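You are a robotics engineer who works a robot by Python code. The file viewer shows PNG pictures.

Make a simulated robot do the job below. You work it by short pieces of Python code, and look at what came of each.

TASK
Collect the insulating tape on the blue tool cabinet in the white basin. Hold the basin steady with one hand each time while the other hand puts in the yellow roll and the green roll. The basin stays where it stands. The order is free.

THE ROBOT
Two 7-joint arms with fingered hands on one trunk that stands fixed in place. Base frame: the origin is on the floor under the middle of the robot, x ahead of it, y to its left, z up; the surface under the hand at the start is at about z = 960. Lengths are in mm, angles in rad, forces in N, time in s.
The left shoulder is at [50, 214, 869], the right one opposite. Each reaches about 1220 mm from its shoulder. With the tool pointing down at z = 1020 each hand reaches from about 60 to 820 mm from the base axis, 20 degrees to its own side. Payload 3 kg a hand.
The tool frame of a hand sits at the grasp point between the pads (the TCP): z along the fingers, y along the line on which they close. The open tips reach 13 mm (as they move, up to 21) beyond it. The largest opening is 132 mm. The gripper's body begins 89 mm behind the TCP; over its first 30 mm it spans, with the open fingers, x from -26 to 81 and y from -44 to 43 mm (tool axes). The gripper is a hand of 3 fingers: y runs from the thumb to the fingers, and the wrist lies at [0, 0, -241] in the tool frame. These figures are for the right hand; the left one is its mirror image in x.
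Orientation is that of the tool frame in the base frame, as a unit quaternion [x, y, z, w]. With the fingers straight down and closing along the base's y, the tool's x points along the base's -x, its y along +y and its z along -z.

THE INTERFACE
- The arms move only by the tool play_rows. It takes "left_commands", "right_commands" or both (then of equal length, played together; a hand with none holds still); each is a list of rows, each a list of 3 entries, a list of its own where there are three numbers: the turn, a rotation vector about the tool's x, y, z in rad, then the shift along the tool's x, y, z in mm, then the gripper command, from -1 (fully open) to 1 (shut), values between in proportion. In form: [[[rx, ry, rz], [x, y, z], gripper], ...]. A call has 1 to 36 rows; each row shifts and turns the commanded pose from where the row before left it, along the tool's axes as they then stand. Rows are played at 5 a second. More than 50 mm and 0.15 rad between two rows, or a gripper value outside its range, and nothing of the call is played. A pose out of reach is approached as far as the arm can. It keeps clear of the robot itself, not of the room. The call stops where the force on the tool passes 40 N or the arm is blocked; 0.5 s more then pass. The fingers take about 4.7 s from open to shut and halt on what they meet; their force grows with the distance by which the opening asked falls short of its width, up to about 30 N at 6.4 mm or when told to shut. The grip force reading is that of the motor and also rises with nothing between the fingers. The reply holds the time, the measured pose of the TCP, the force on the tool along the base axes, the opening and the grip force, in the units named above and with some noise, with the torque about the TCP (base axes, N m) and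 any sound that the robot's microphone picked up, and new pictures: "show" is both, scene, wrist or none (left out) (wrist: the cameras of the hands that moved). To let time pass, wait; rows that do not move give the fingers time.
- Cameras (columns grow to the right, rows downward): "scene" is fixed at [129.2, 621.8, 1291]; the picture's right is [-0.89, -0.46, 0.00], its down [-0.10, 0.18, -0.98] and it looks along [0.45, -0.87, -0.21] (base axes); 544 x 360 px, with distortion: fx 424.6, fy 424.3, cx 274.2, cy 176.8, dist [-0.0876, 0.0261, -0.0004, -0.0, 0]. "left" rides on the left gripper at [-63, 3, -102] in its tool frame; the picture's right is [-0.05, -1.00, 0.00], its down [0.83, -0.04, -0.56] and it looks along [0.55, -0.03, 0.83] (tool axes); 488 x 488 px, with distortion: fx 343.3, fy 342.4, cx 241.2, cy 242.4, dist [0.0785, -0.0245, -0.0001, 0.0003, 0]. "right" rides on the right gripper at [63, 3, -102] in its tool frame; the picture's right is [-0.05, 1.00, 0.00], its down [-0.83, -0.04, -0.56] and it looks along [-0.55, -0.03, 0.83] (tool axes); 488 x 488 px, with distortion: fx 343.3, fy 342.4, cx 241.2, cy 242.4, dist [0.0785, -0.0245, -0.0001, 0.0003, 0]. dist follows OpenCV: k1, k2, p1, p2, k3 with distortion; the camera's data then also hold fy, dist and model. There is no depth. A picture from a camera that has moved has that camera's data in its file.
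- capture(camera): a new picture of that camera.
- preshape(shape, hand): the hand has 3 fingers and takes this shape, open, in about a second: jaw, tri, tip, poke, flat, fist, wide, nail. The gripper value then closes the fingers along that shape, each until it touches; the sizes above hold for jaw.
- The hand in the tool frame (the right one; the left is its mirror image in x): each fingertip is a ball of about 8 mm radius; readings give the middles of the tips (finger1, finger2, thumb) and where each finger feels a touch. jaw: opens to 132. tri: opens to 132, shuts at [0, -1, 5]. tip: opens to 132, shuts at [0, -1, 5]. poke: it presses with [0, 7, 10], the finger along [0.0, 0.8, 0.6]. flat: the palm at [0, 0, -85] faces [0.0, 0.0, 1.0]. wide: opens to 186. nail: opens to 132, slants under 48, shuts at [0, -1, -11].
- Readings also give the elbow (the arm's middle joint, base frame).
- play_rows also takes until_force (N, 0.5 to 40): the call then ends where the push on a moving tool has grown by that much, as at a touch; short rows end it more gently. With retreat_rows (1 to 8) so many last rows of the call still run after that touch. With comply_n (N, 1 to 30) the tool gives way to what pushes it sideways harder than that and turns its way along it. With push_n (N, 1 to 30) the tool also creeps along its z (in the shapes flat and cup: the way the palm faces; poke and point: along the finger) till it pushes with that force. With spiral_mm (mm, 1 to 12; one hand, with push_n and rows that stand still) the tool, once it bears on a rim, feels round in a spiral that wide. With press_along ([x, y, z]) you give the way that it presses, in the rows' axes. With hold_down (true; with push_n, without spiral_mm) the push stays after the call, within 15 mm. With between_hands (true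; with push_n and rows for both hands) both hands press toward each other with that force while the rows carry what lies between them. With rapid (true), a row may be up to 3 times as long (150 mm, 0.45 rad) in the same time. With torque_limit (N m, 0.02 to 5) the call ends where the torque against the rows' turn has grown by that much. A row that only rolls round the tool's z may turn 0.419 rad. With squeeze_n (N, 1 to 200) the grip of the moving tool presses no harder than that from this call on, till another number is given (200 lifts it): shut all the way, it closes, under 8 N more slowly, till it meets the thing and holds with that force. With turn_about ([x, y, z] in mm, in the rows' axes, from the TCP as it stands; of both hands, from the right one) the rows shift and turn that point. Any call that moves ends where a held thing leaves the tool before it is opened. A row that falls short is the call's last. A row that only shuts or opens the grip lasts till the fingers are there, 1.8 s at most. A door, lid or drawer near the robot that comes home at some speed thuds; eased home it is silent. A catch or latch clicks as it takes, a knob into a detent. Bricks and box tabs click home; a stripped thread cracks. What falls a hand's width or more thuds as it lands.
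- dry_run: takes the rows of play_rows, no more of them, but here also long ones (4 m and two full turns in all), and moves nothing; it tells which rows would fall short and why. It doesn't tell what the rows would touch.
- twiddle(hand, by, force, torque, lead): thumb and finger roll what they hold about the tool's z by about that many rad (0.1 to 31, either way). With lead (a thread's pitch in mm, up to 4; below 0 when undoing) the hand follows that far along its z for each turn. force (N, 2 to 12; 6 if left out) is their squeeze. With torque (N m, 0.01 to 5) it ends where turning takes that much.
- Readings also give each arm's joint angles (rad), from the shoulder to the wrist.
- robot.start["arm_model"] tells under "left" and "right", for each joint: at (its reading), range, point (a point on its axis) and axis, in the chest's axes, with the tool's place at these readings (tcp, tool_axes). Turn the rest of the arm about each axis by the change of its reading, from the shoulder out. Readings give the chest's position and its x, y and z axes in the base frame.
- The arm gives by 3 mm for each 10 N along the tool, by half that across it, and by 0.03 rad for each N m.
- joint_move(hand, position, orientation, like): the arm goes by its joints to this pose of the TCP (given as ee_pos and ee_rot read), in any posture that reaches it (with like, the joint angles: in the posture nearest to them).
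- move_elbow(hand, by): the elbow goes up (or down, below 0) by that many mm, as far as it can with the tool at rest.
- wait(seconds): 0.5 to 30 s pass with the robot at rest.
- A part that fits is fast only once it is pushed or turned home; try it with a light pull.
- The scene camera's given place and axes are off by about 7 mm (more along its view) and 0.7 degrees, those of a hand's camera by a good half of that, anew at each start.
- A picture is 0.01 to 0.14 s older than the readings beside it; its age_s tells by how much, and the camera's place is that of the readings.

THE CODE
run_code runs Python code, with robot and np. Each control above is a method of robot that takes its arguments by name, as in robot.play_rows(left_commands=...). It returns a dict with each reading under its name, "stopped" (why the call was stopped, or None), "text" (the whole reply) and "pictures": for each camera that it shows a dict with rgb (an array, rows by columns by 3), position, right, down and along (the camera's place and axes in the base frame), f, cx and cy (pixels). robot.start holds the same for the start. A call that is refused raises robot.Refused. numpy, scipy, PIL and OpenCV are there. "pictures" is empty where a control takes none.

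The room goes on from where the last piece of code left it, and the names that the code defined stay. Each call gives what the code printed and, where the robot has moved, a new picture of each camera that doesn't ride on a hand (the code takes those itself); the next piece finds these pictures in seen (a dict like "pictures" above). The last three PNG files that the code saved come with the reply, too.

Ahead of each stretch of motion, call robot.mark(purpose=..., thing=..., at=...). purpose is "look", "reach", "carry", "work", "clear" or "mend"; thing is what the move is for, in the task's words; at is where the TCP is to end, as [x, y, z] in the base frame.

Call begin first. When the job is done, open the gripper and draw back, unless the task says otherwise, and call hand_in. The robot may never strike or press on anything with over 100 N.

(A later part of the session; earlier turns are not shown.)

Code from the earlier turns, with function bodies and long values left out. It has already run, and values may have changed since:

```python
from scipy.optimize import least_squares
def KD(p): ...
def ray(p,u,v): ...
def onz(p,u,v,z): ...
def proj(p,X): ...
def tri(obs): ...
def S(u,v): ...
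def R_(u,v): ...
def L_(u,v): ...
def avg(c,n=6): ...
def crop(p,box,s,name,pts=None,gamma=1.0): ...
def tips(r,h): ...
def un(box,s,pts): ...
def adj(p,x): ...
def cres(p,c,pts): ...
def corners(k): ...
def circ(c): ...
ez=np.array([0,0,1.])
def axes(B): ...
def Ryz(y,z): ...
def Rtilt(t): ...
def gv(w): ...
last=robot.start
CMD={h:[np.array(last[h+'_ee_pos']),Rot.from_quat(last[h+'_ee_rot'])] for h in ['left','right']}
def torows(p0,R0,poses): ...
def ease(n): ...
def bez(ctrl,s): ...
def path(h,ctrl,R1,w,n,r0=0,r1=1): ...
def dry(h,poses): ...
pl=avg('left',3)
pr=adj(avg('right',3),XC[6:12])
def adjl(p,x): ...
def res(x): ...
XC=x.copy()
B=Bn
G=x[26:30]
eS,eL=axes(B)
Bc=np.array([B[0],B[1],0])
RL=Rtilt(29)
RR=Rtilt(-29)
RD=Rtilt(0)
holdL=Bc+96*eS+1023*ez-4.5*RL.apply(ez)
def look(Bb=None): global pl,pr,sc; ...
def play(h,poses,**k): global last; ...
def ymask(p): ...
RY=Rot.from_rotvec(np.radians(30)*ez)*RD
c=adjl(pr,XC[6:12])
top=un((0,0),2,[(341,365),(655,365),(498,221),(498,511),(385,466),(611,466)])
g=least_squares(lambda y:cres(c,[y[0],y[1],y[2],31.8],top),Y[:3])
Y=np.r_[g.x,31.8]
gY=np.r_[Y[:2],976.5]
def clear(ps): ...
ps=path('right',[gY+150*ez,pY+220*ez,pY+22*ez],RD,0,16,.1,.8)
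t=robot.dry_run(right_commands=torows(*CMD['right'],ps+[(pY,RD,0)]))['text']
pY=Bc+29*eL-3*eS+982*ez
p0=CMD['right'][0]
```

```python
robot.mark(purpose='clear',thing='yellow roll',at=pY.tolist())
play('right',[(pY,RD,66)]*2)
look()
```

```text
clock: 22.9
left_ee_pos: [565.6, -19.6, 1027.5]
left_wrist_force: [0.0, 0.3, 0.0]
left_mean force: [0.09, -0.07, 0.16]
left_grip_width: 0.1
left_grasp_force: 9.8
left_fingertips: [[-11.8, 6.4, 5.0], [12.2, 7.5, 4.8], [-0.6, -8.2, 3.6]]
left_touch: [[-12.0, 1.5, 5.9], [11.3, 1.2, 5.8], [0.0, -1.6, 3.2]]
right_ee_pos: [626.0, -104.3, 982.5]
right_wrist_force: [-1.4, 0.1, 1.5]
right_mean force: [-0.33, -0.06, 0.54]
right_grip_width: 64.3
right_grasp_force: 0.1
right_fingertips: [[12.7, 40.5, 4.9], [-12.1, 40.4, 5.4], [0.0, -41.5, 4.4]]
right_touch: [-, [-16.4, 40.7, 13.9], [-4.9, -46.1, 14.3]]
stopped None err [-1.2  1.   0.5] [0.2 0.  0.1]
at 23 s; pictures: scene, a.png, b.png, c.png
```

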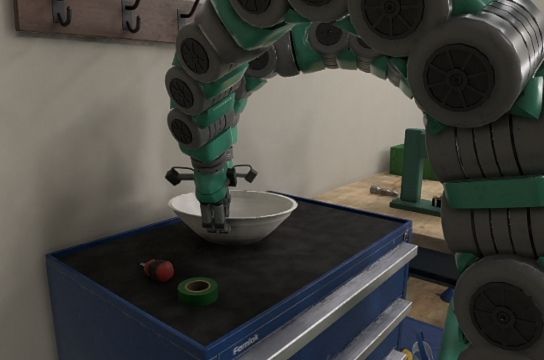

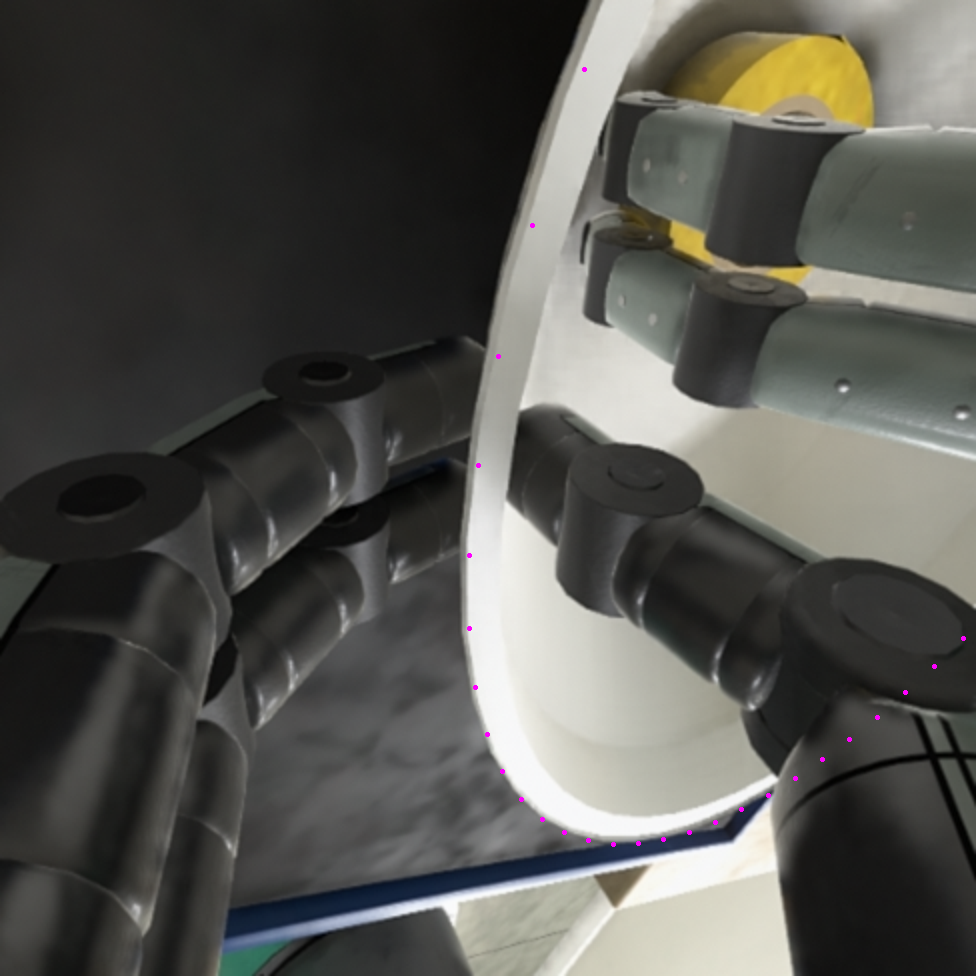

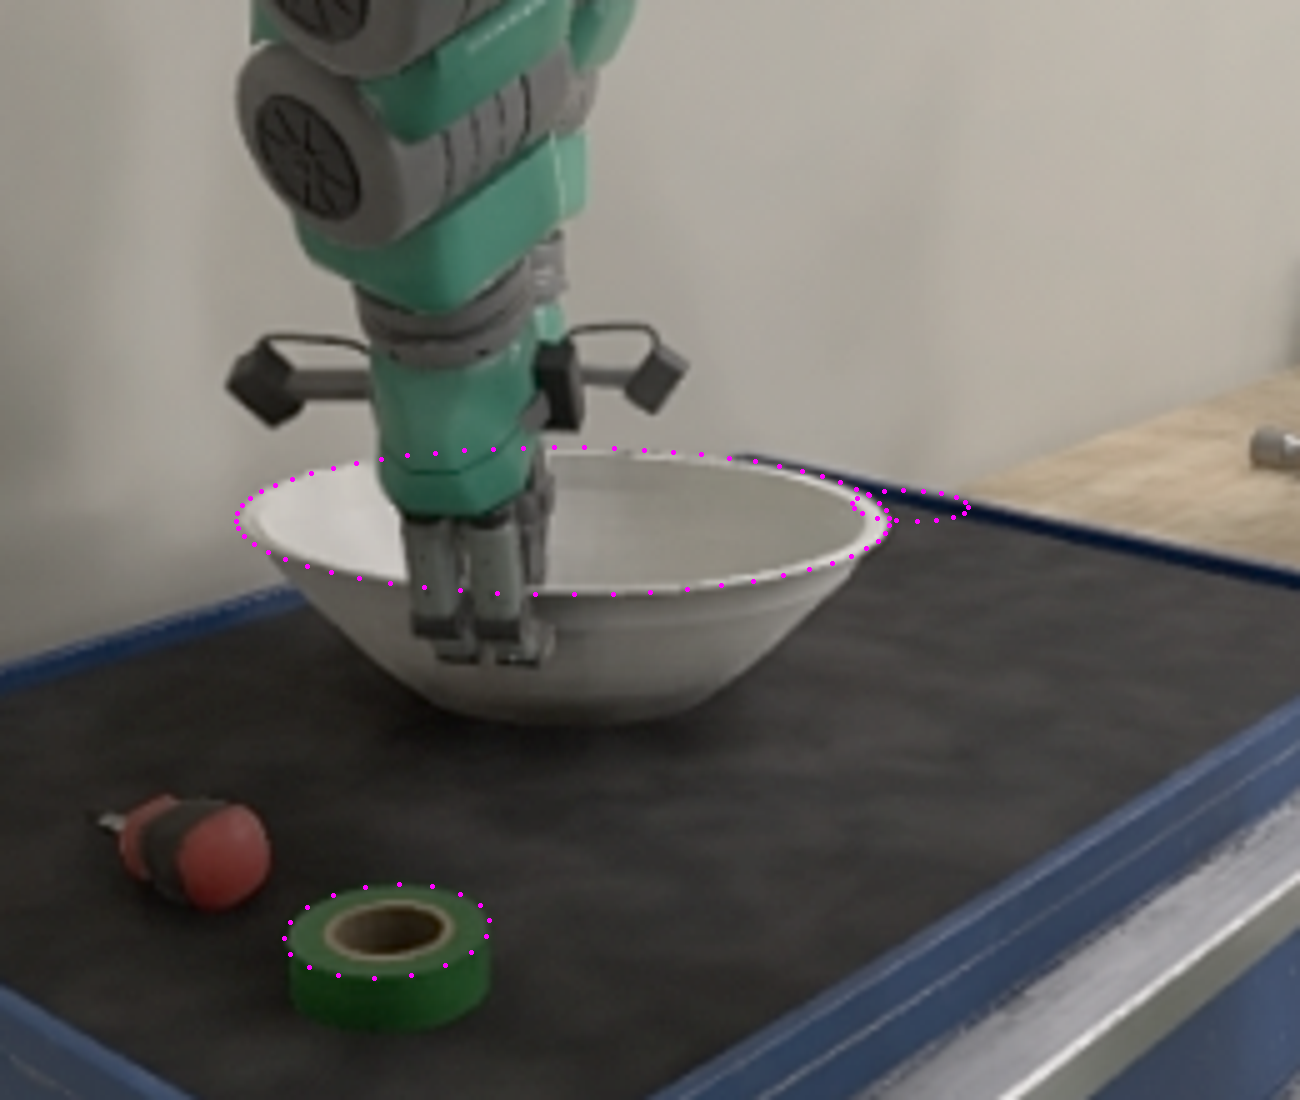

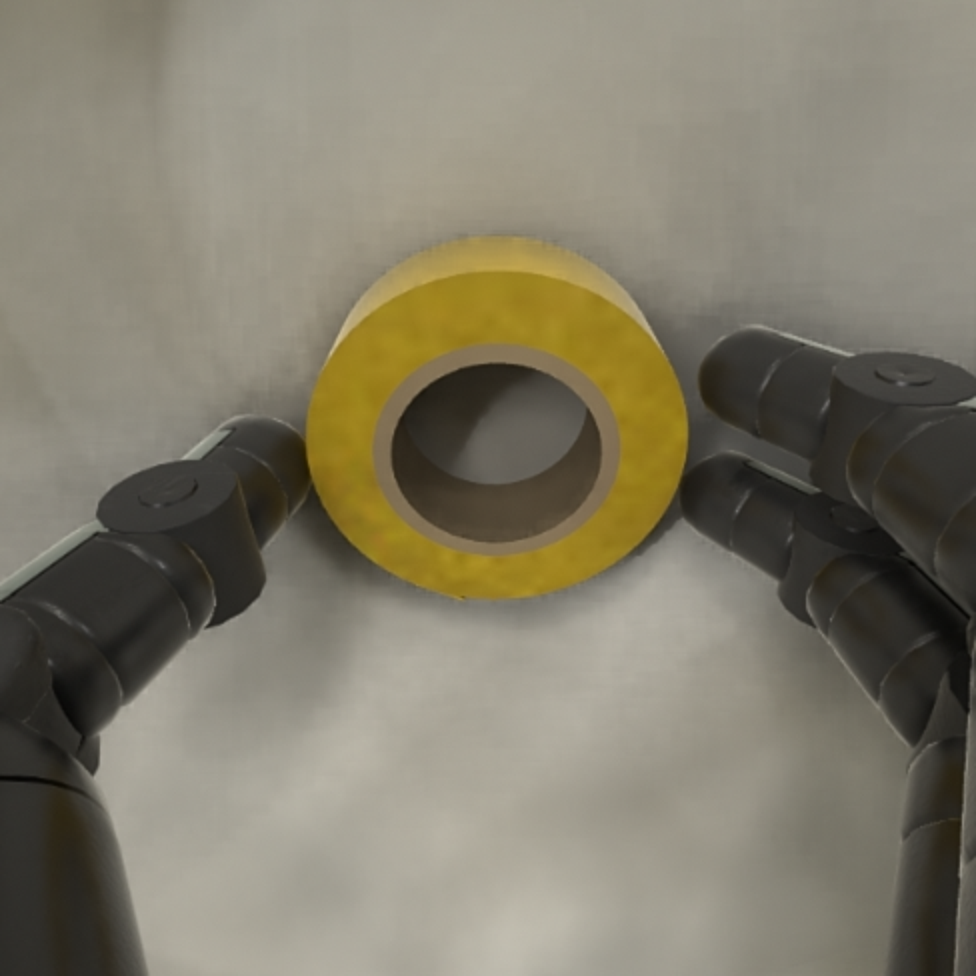

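```python
Y=np.r_[626.5,-104.8,983,31]
holdR=Bc-95*eS+1023*ez-4.5*RR.apply(ez);preR=holdR-48*RR.apply(ez)
ps=path('right',[pY+70*ez,pY+150*ez,preR-60*RR.apply(ez)+25*eS,preR],RR,lambda a:66 if a<.2 else 42,13,.2,.92)
def tipclear(ps):
    rim=np.vstack([circ(B),circ([B[0],B[1],B[2],B[3]*.92,B[4]*.92,B[5]])]);out=[]
    for p,R,w in ps:
        Q=p+R.apply(np.array([[12,w/2+8,5],[-12,w/2+8,5],[0,-w/2-9,4],[0,-w/2-22,-12]]))
        out.append(int(np.min(np.linalg.norm(Q[:,None]-rim[None],axis=2))-10))
    return out
print(tipclear(ps));print(np.array([[(p-Bc)@eL,(p-Bc)@eS,p[2]] for p,_,_ in ps]).T)
t=robot.dry_run(right_commands=torows(*CMD['right'],ps+[(holdR,RR,30)]))['text'];print(t)
if 'every row' in t and min(tipclear(ps))>=15:
    robot.mark(purpose='reach',thing='white basin',at=holdR.tolist())
    play('right',ps);look()
```

```text
[51, 44, 35, 41, 41, 44, 43, 40, 35, 30, 26, 23, 22]
[[  29.    29.    28.9   28.4   27.    24.2   19.5   13.8    8.1    3.6
     0.9    0.1    0. ]
 [  -3.    -3.1   -3.6   -5.7  -11.3  -23.1  -42.4  -66.1  -89.2 -107.5
  -117.9 -120.5 -120.5]
 [ 985.9  996.6 1013.1 1033.8 1057.  1079.7 1097.  1105.1 1103.8 1095.4
  1083.1 1072.8 1068.9]]
every row is in reach
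right fingertips at the last pose, as now bent (base frame): [[607.0, -171.0, 1043.0], [630.0, -164.0, 1042.0], [644.0, -235.0, 1004.0]]
clock: 26.1
left_ee_pos: [565.7, -20.5, 1026.0]
left_wrist_force: [0.1, -0.7, -0.1]
left_grip_width: 0.1
left_grasp_force: 10.5
left_fingertips: [[-11.8, 6.4, 5.0], [12.2, 7.5, 4.8], [-0.6, -8.2, 3.6]]
left_touch: [[-12.6, 1.3, 6.2], [10.9, 1.1, 6.7], [0.6, -1.8, 3.1]]
right_ee_pos: [641.0, -224.3, 1071.4]
right_wrist_force: [-1.0, -0.5, -0.4]
right_grip_width: 42.7
right_grasp_force: 0.1
right_fingertips: [[11.4, 28.7, 5.5], [-11.8, 29.2, 4.6], [0.2, -29.2, 3.5]]
stopped None err [0.7 1.3 2.5] [-0.1  0.  -0.1]
at 26 s; pictures: scene, a.png, b.png, c.png
```

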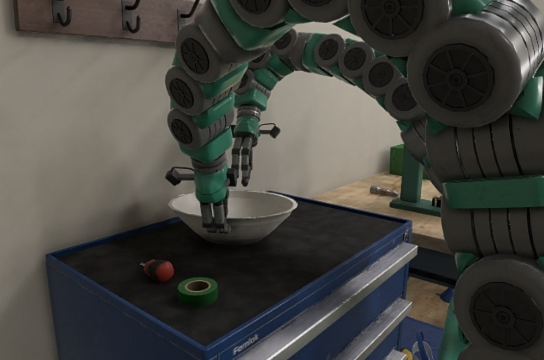

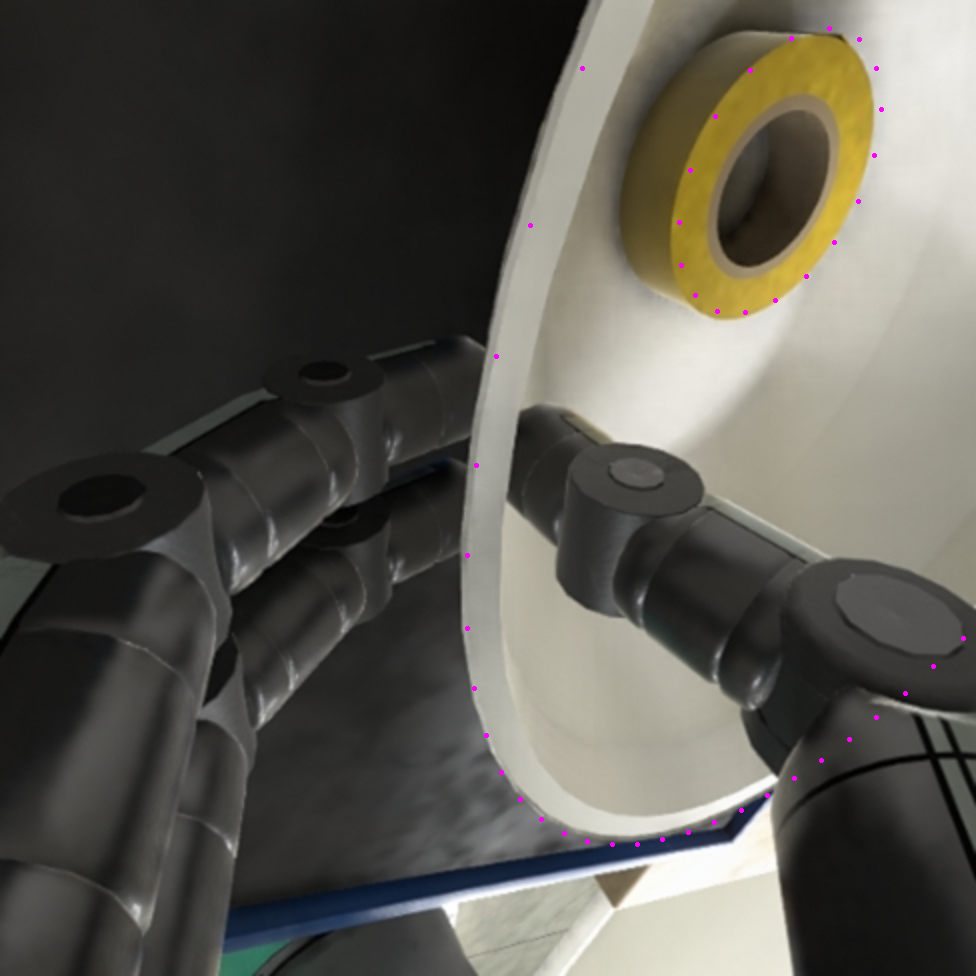

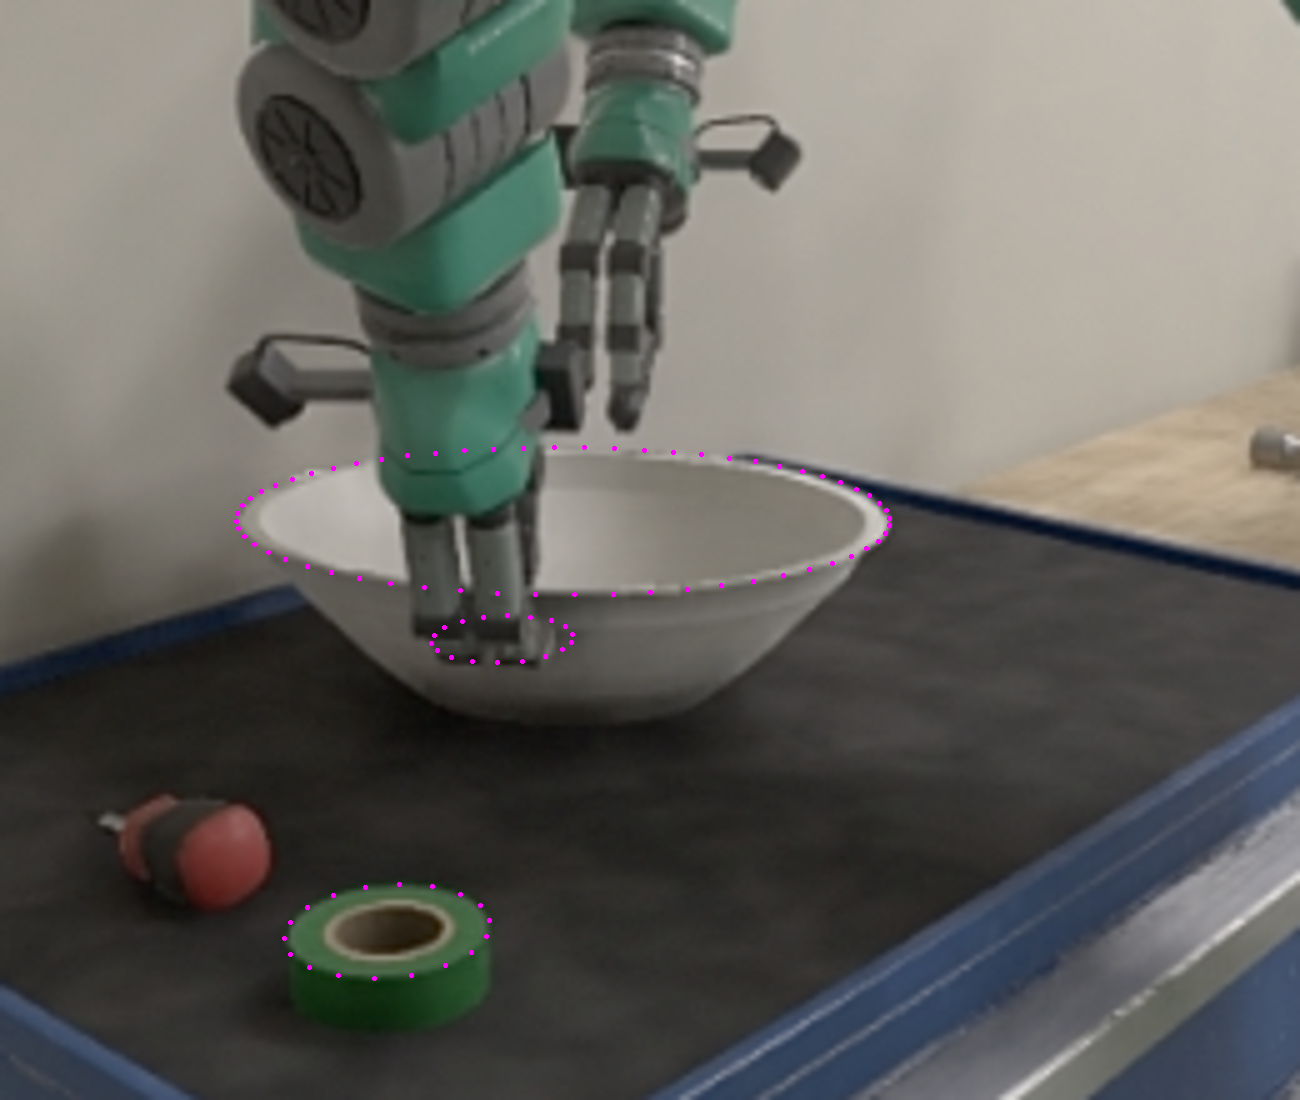

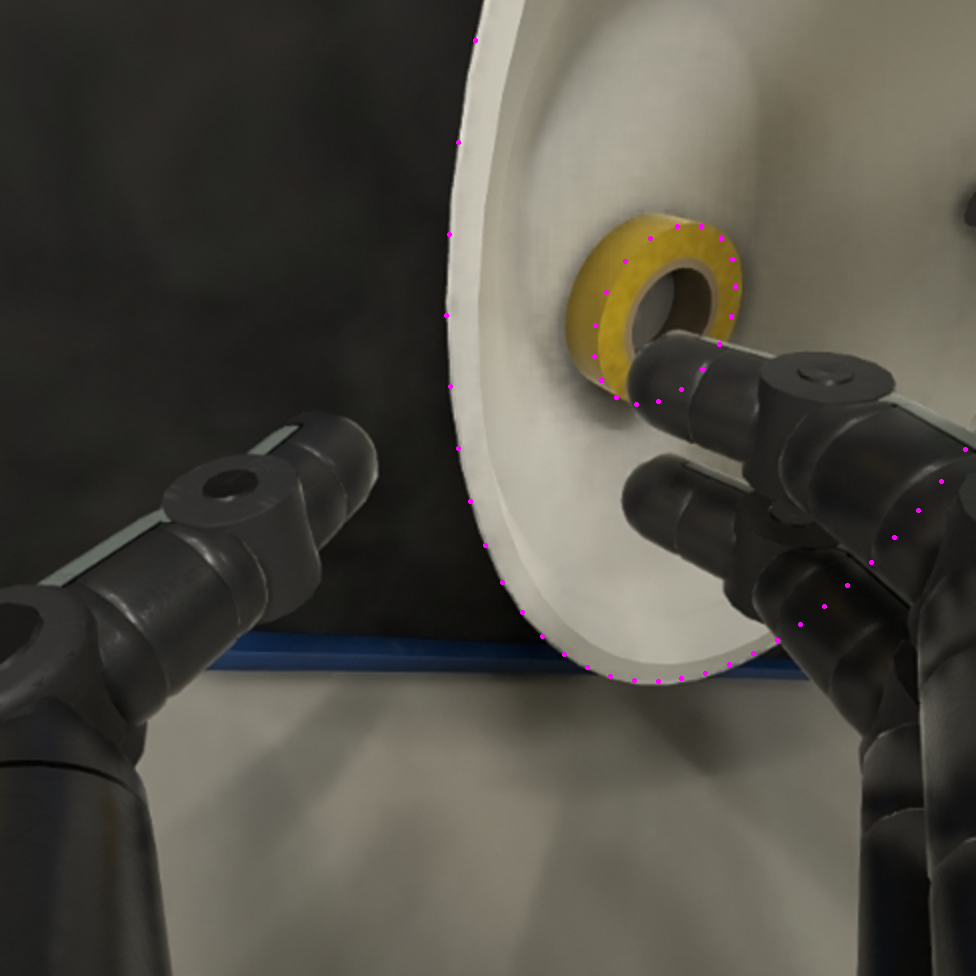

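```python
holdR=Bc-95.5*eS+1022.5*ez-4.5*RR.apply(ez)
robot.mark(purpose='reach',thing='white basin',at=holdR.tolist())
play('right',path('right',[holdR],RR,lambda a:42-14*a,7))
if not last['stopped']:
    robot.mark(purpose='work',thing='white basin',at=holdR.tolist())
    play('right',[(holdR,RR,0)]*2,squeeze_n=10)
look()
```

```text
clock: 27.9
left_ee_pos: [565.7, -20.4, 1026.0]
left_wrist_force: [-0.9, 0.4, 0.3]
left_grip_width: 0.1
left_grasp_force: 9.9
left_fingertips: [[-11.8, 6.4, 5.0], [12.2, 7.5, 4.8], [-0.6, -8.2, 3.6]]
left_touch: [[-11.9, 0.8, 5.4], [10.8, 0.6, 6.2], [0.0, -2.1, 3.0]]
right_ee_pos: [632.5, -203.6, 1027.3]
right_wrist_force: [0.7, -0.5, 0.4]
right_grip_width: 27.4
right_grasp_force: 0.0
right_fingertips: [[11.1, 23.1, 6.3], [-11.5, 21.9, 4.6], [0.0, -22.9, 4.3]]
stopped None err [0.  0.6 0.9] [-0.2  0.  -0.1] 

clock: 29.7
left_ee_pos: [565.6, -20.1, 1026.0]
left_wrist_force: [-1.1, 1.7, 0.0]
left_mean force: [-0.26, 0.7, 0.04]
left_grip_width: 0.1
left_grasp_force: 10.2
left_fingertips: [[-11.8, 6.4, 5.0], [12.2, 7.5, 4.8], [-0.6, -8.2, 3.6]]
left_touch: [[-13.2, 1.9, 6.2], [11.5, 0.8, 6.4], [-0.9, -1.7, 3.3]]
right_ee_pos: [632.3, -203.4, 1027.2]
right_wrist_force: [0.5, -1.3, 0.5]
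right_mean force: [0.31, -0.48, 0.05]
right_grip_width: 1.9
right_grasp_force: 10.0
right_fingertips: [[12.0, 5.5, 5.8], [-12.4, 5.0, 4.1], [-0.1, -11.3, 3.7]]
right_touch: [[11.1, -1.0, 5.9], [-11.0, -1.0, 5.2], [0.1, -4.0, 3.1]]
stopped None err [-0.2  0.8  0.8] [-0.2  0.  -0.1]
at 30 s; pictures: scene, a.png, b.png, c.png
```

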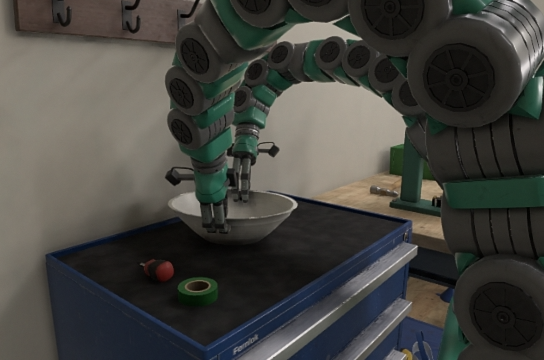

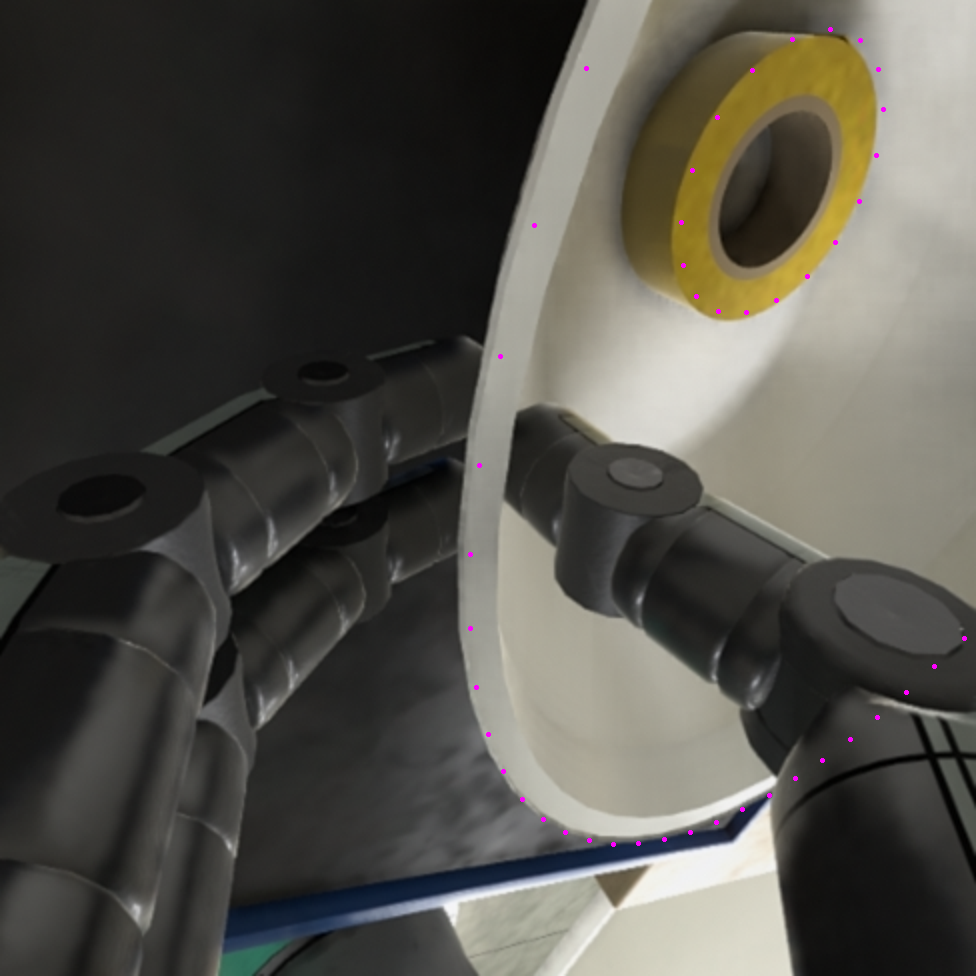

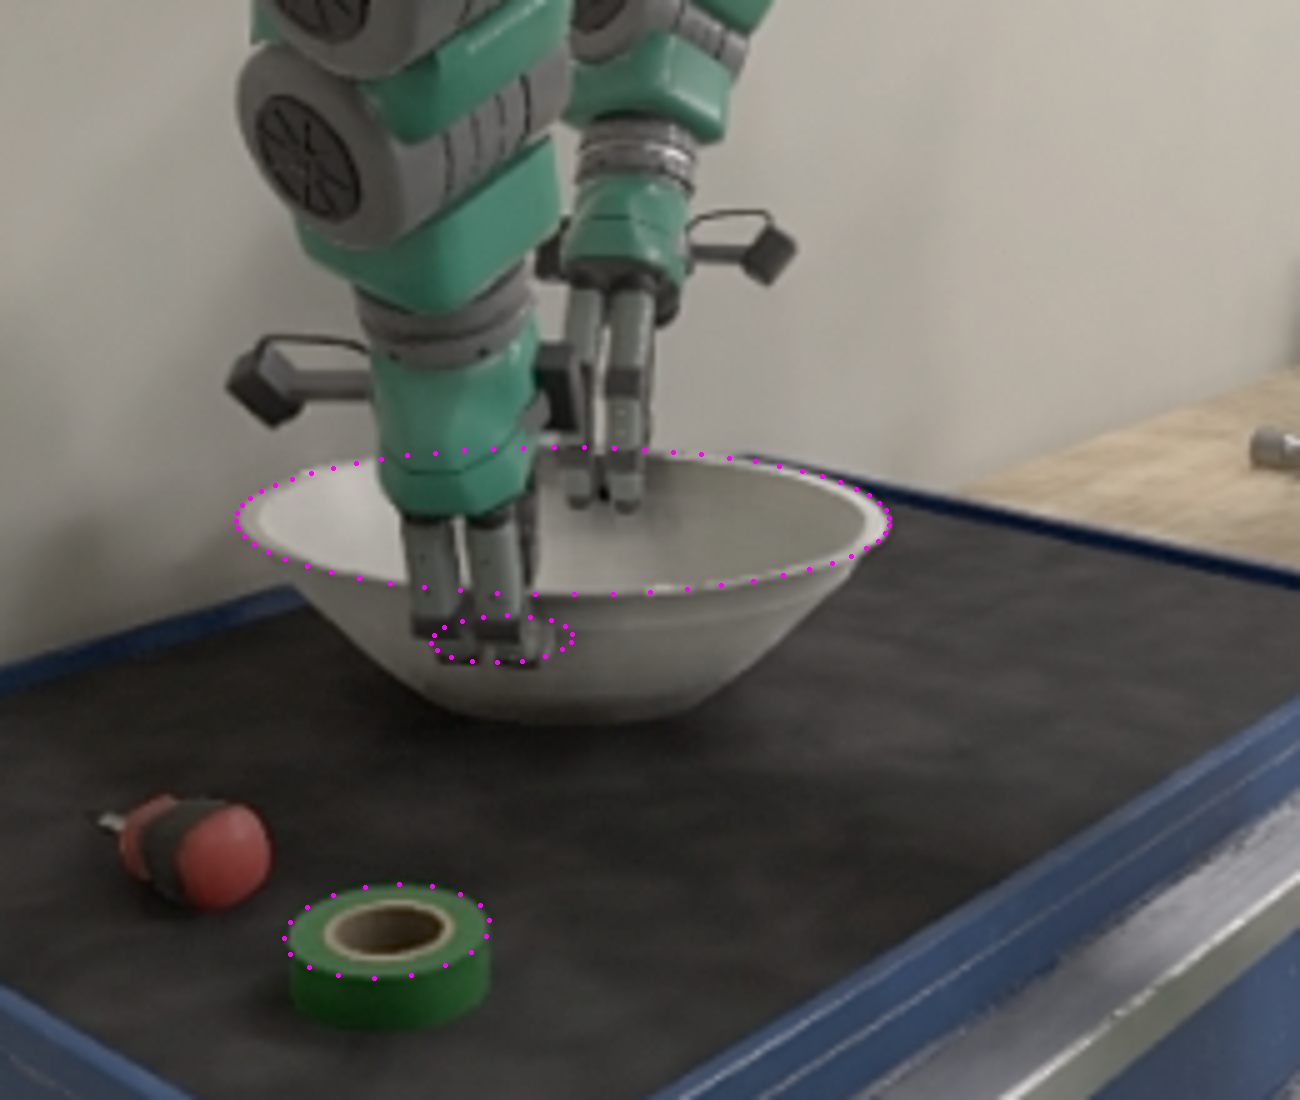

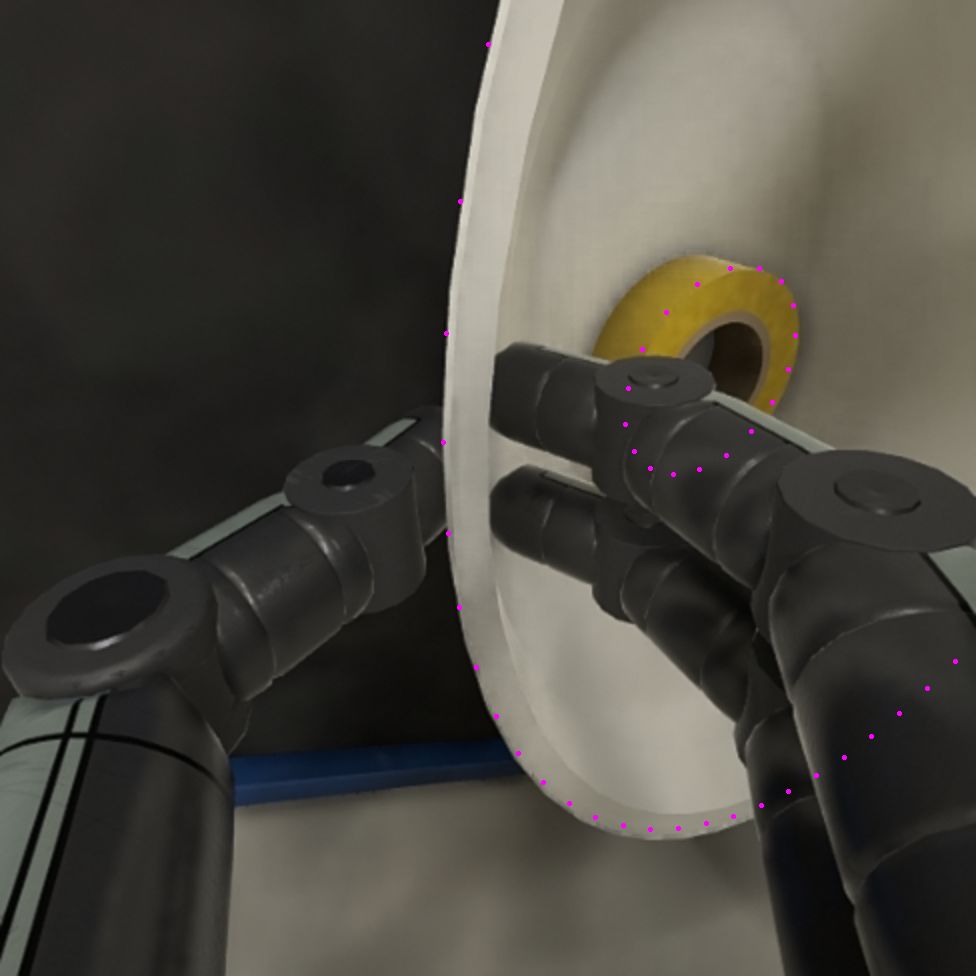

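```python
gG=np.r_[G[:2],976.5]
ps=path('left',[holdL-60*RL.apply(ez),holdL-100*RL.apply(ez),gG+125*ez,gG+38*ez],RD,lambda a:45 if a<.12 else 84,13,.25,.9)
print(tipclear(ps));print(np.array([[(p-Bc)@eL,(p-Bc)@eS,p[2]] for p,_,_ in ps]).T)
t=robot.dry_run(left_commands=torows(*CMD['left'],ps+[(gG,RD,84)]))['text'];print(t)
if 'every row' in t and min(tipclear(ps)[3:])>=15:
    robot.mark(purpose='clear',thing='white basin',at=holdL.tolist())
    play('left',[(holdL,RL,26)])
    robot.mark(purpose='reach',thing='green roll',at=gG.tolist())
    play('left',ps);look()
```

```text
[23, 17, 36, 44, 50, 54, 59, 68, 74, 77, 81, 83, 84]
[[  -0.    -0.    -0.    -0.2   -0.4   -0.9   -1.5   -2.    -2.5   -2.8
    -2.9   -2.9   -2.9]
 [ 100.2  105.8  115.2  129.7  151.   177.4  205.1  230.6  250.7  263.3
   268.8  270.3  270.4]
 [1030.5 1040.4 1054.9 1071.2 1084.6 1090.7 1088.6 1079.2 1064.  1046.2
  1029.8 1018.6 1014.5]]
every row is in reach
left fingertips at the last pose, as now bent (base frame): [[512.0, 151.0, 972.0], [490.0, 143.0, 972.0], [506.0, 133.0, 973.0]]
clock: 31.1
left_ee_pos: [565.7, -20.4, 1026.4]
left_wrist_force: [0.6, 0.1, -0.4]
left_mean force: [-0.27, 0.98, -0.64]
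left_grip_width: 25.8
left_grasp_force: 0.1
left_fingertips: [[-12.5, 21.9, 6.3], [12.8, 21.6, 6.5], [-0.3, -21.8, 3.9]]
right_ee_pos: [632.4, -202.2, 1025.7]
right_wrist_force: [0.8, -0.1, -0.4]
right_mean force: [0.48, -1.12, -0.05]
right_grip_width: 1.3
right_grasp_force: 10.3
right_fingertips: [[12.0, 5.5, 5.8], [-12.4, 5.0, 4.1], [0.8, -9.8, 3.8]]
right_touch: [[11.1, -0.5, 5.6], [-11.4, -1.0, 5.3], [0.0, -3.8, 3.4]]
stopped None err [ 0.4 -0.2 -0.5] [ 0.   0.1 -0.1] 

clock: 34.1
left_ee_pos: [503.1, 140.4, 1014.7]
left_wrist_force: [-0.2, 0.2, 0.2]
left_grip_width: 82.5
left_grasp_force: 0.0
left_fingertips: [[-12.2, 49.8, 5.2], [12.1, 50.5, 4.5], [0.4, -51.3, 3.5]]
right_ee_pos: [632.3, -202.1, 1025.6]
right_wrist_force: [0.1, 0.5, 0.1]
right_grip_width: 1.7
right_grasp_force: 9.6
right_fingertips: [[12.0, 5.5, 5.8], [-12.4, 5.0, 4.1], [0.8, -9.8, 3.8]]
right_touch: [[10.7, -0.5, 5.7], [-12.4, -1.3, 4.8], [0.0, -3.4, 3.9]]
stopped None err [-0.4 -0.2  0.2] [-0.3  0.2 -0.1]
at 34 s; pictures: scene, a.png, b.png, c.png
```

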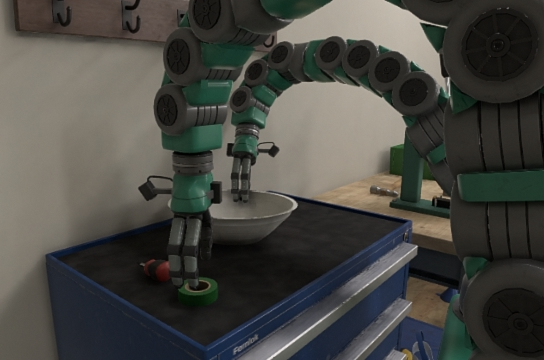

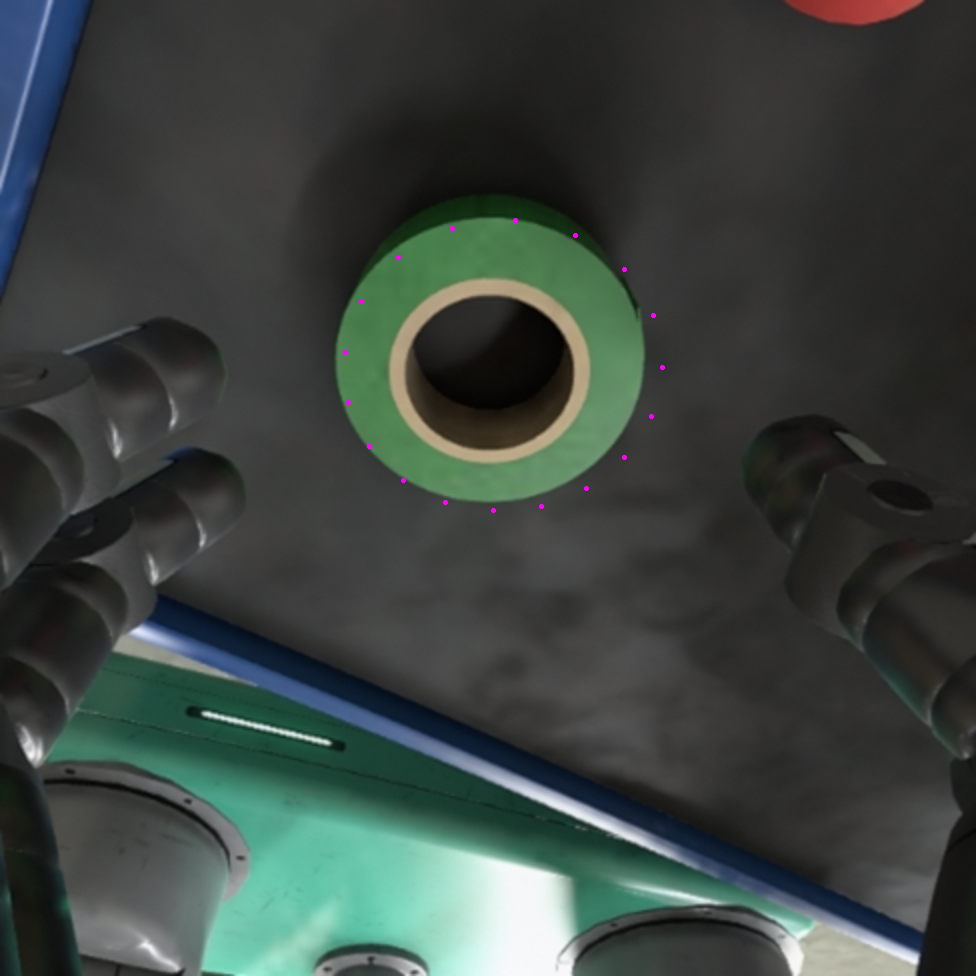

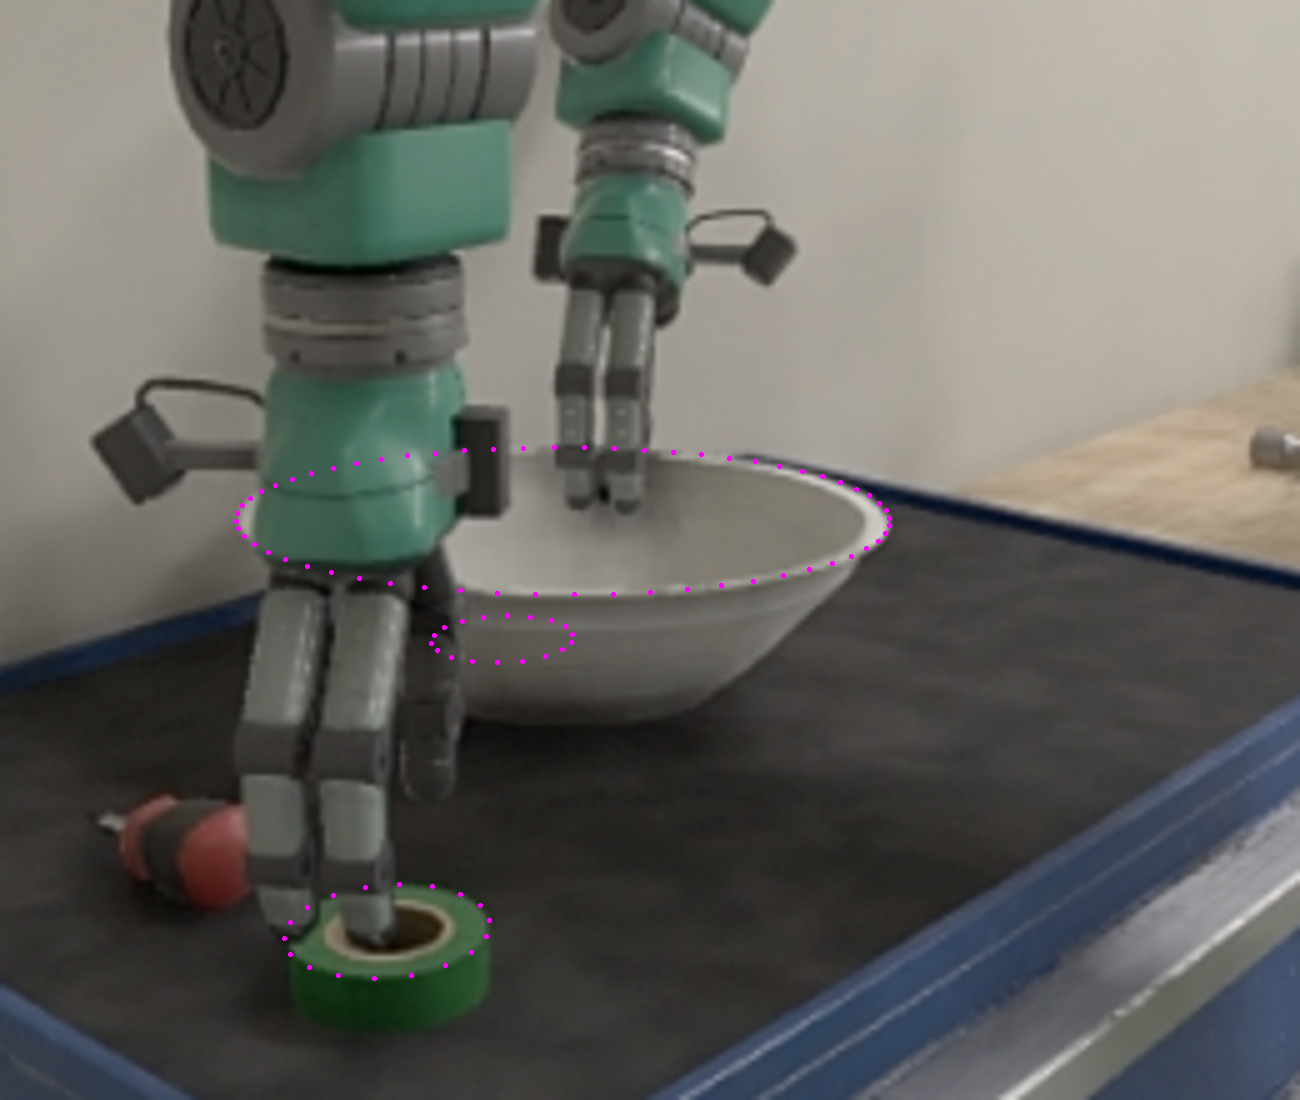

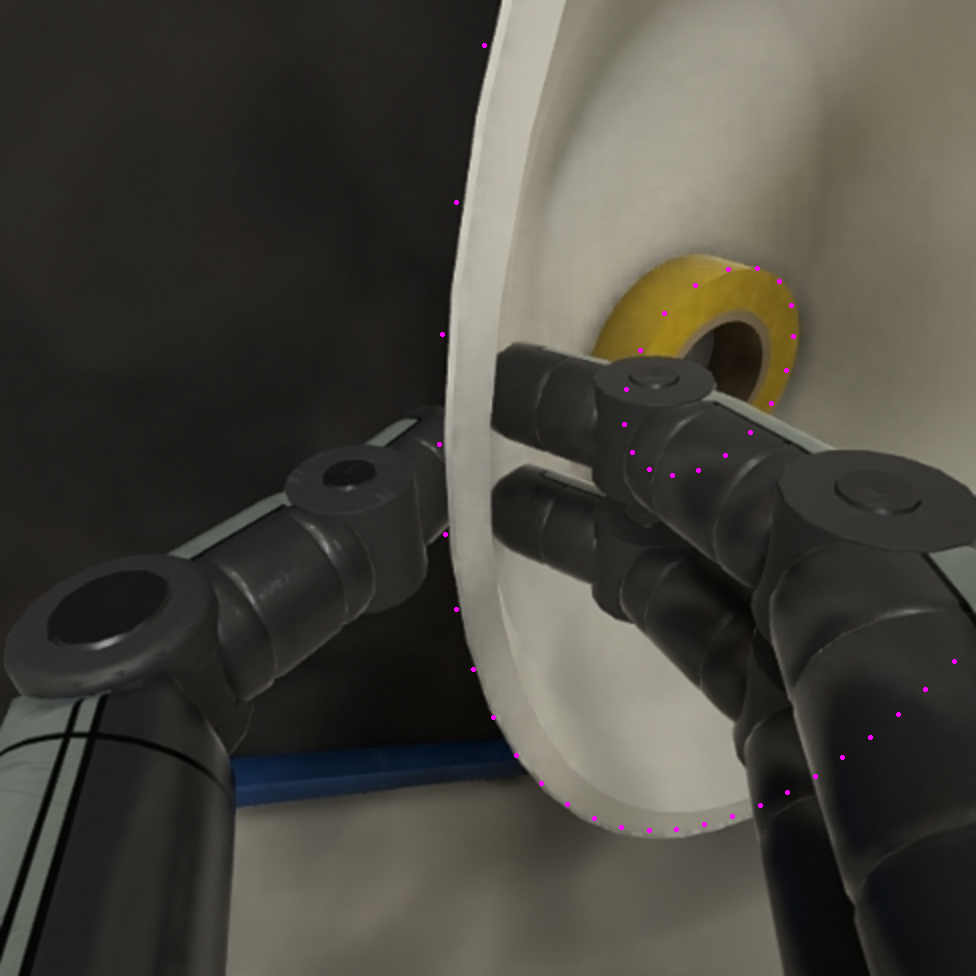

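```python
c=adjl(pl,XC[12:18])
top=un((0,0),2,[(335,360),(645,360),(490,217),(490,502),(380,459),(600,459)])
g=least_squares(lambda y:cres(c,[y[0],y[1],981,y[2]],top),[*G[:2],31]);print(g.x,g.fun)
G=np.r_[g.x[:2],981,g.x[2]];gG=np.r_[G[:2],977.]
robot.mark(purpose='reach',thing='green roll',at=gG.tolist())
play('left',path('left',[gG],RD,80,5))
if not last['stopped']:
    play('left',[(gG,RD,0)]*2,squeeze_n=12)
look()
```

```text
[503.5 143.4  31.2] [ 0.2 -0.  -0.   0.2 -0.4  0.1]
clock: 35.5
left_ee_pos: [502.5, 144.1, 975.7]
left_wrist_force: [0.8, 0.1, -0.5]
left_grip_width: 79.2
left_grasp_force: 0.0
left_fingertips: [[-12.3, 47.8, 5.1], [12.5, 48.2, 4.6], [0.2, -49.4, 4.5]]
right_ee_pos: [632.3, -202.1, 1025.6]
right_wrist_force: [0.7, 0.3, -0.1]
right_grip_width: 1.7
right_grasp_force: 9.7
right_fingertips: [[12.0, 5.5, 5.8], [-12.4, 5.0, 4.1], [0.8, -9.8, 3.8]]
right_touch: [[11.1, -1.0, 4.6], [-12.0, -2.0, 5.3], [0.4, -3.8, 2.6]]
stopped None err [-1.   0.7 -1.3] [-0.3  0.2 -0.1] 

clock: 37.3
left_ee_pos: [502.8, 144.0, 975.8]
left_wrist_force: [-0.7, 0.3, 0.5]
left_mean force: [-0.02, -0.09, 0.07]
left_grip_width: 54.2
left_grasp_force: 12.0
left_fingertips: [[-12.4, 33.9, 5.0], [12.2, 35.7, 4.7], [0.1, -36.3, 3.3]]
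left_touch: [[-10.2, 29.4, 5.9], [10.0, 29.3, 4.7], [1.3, -29.9, 4.0]]
right_ee_pos: [632.3, -202.1, 1025.7]
right_wrist_force: [-0.2, -0.2, -1.1]
right_mean force: [-0.02, 0.17, -0.09]
right_grip_width: 1.7
right_grasp_force: 10.4
right_fingertips: [[12.0, 5.5, 5.8], [-12.4, 5.0, 4.1], [0.8, -9.8, 3.8]]
right_touch: [[10.9, -0.8, 5.1], [-11.6, -1.1, 4.7], [0.2, -3.9, 3.1]]
stopped None err [-0.7  0.6 -1.2] [-0.3  0.2 -0.1]
at 37 s; pictures: scene, a.png, b.png, c.png
```

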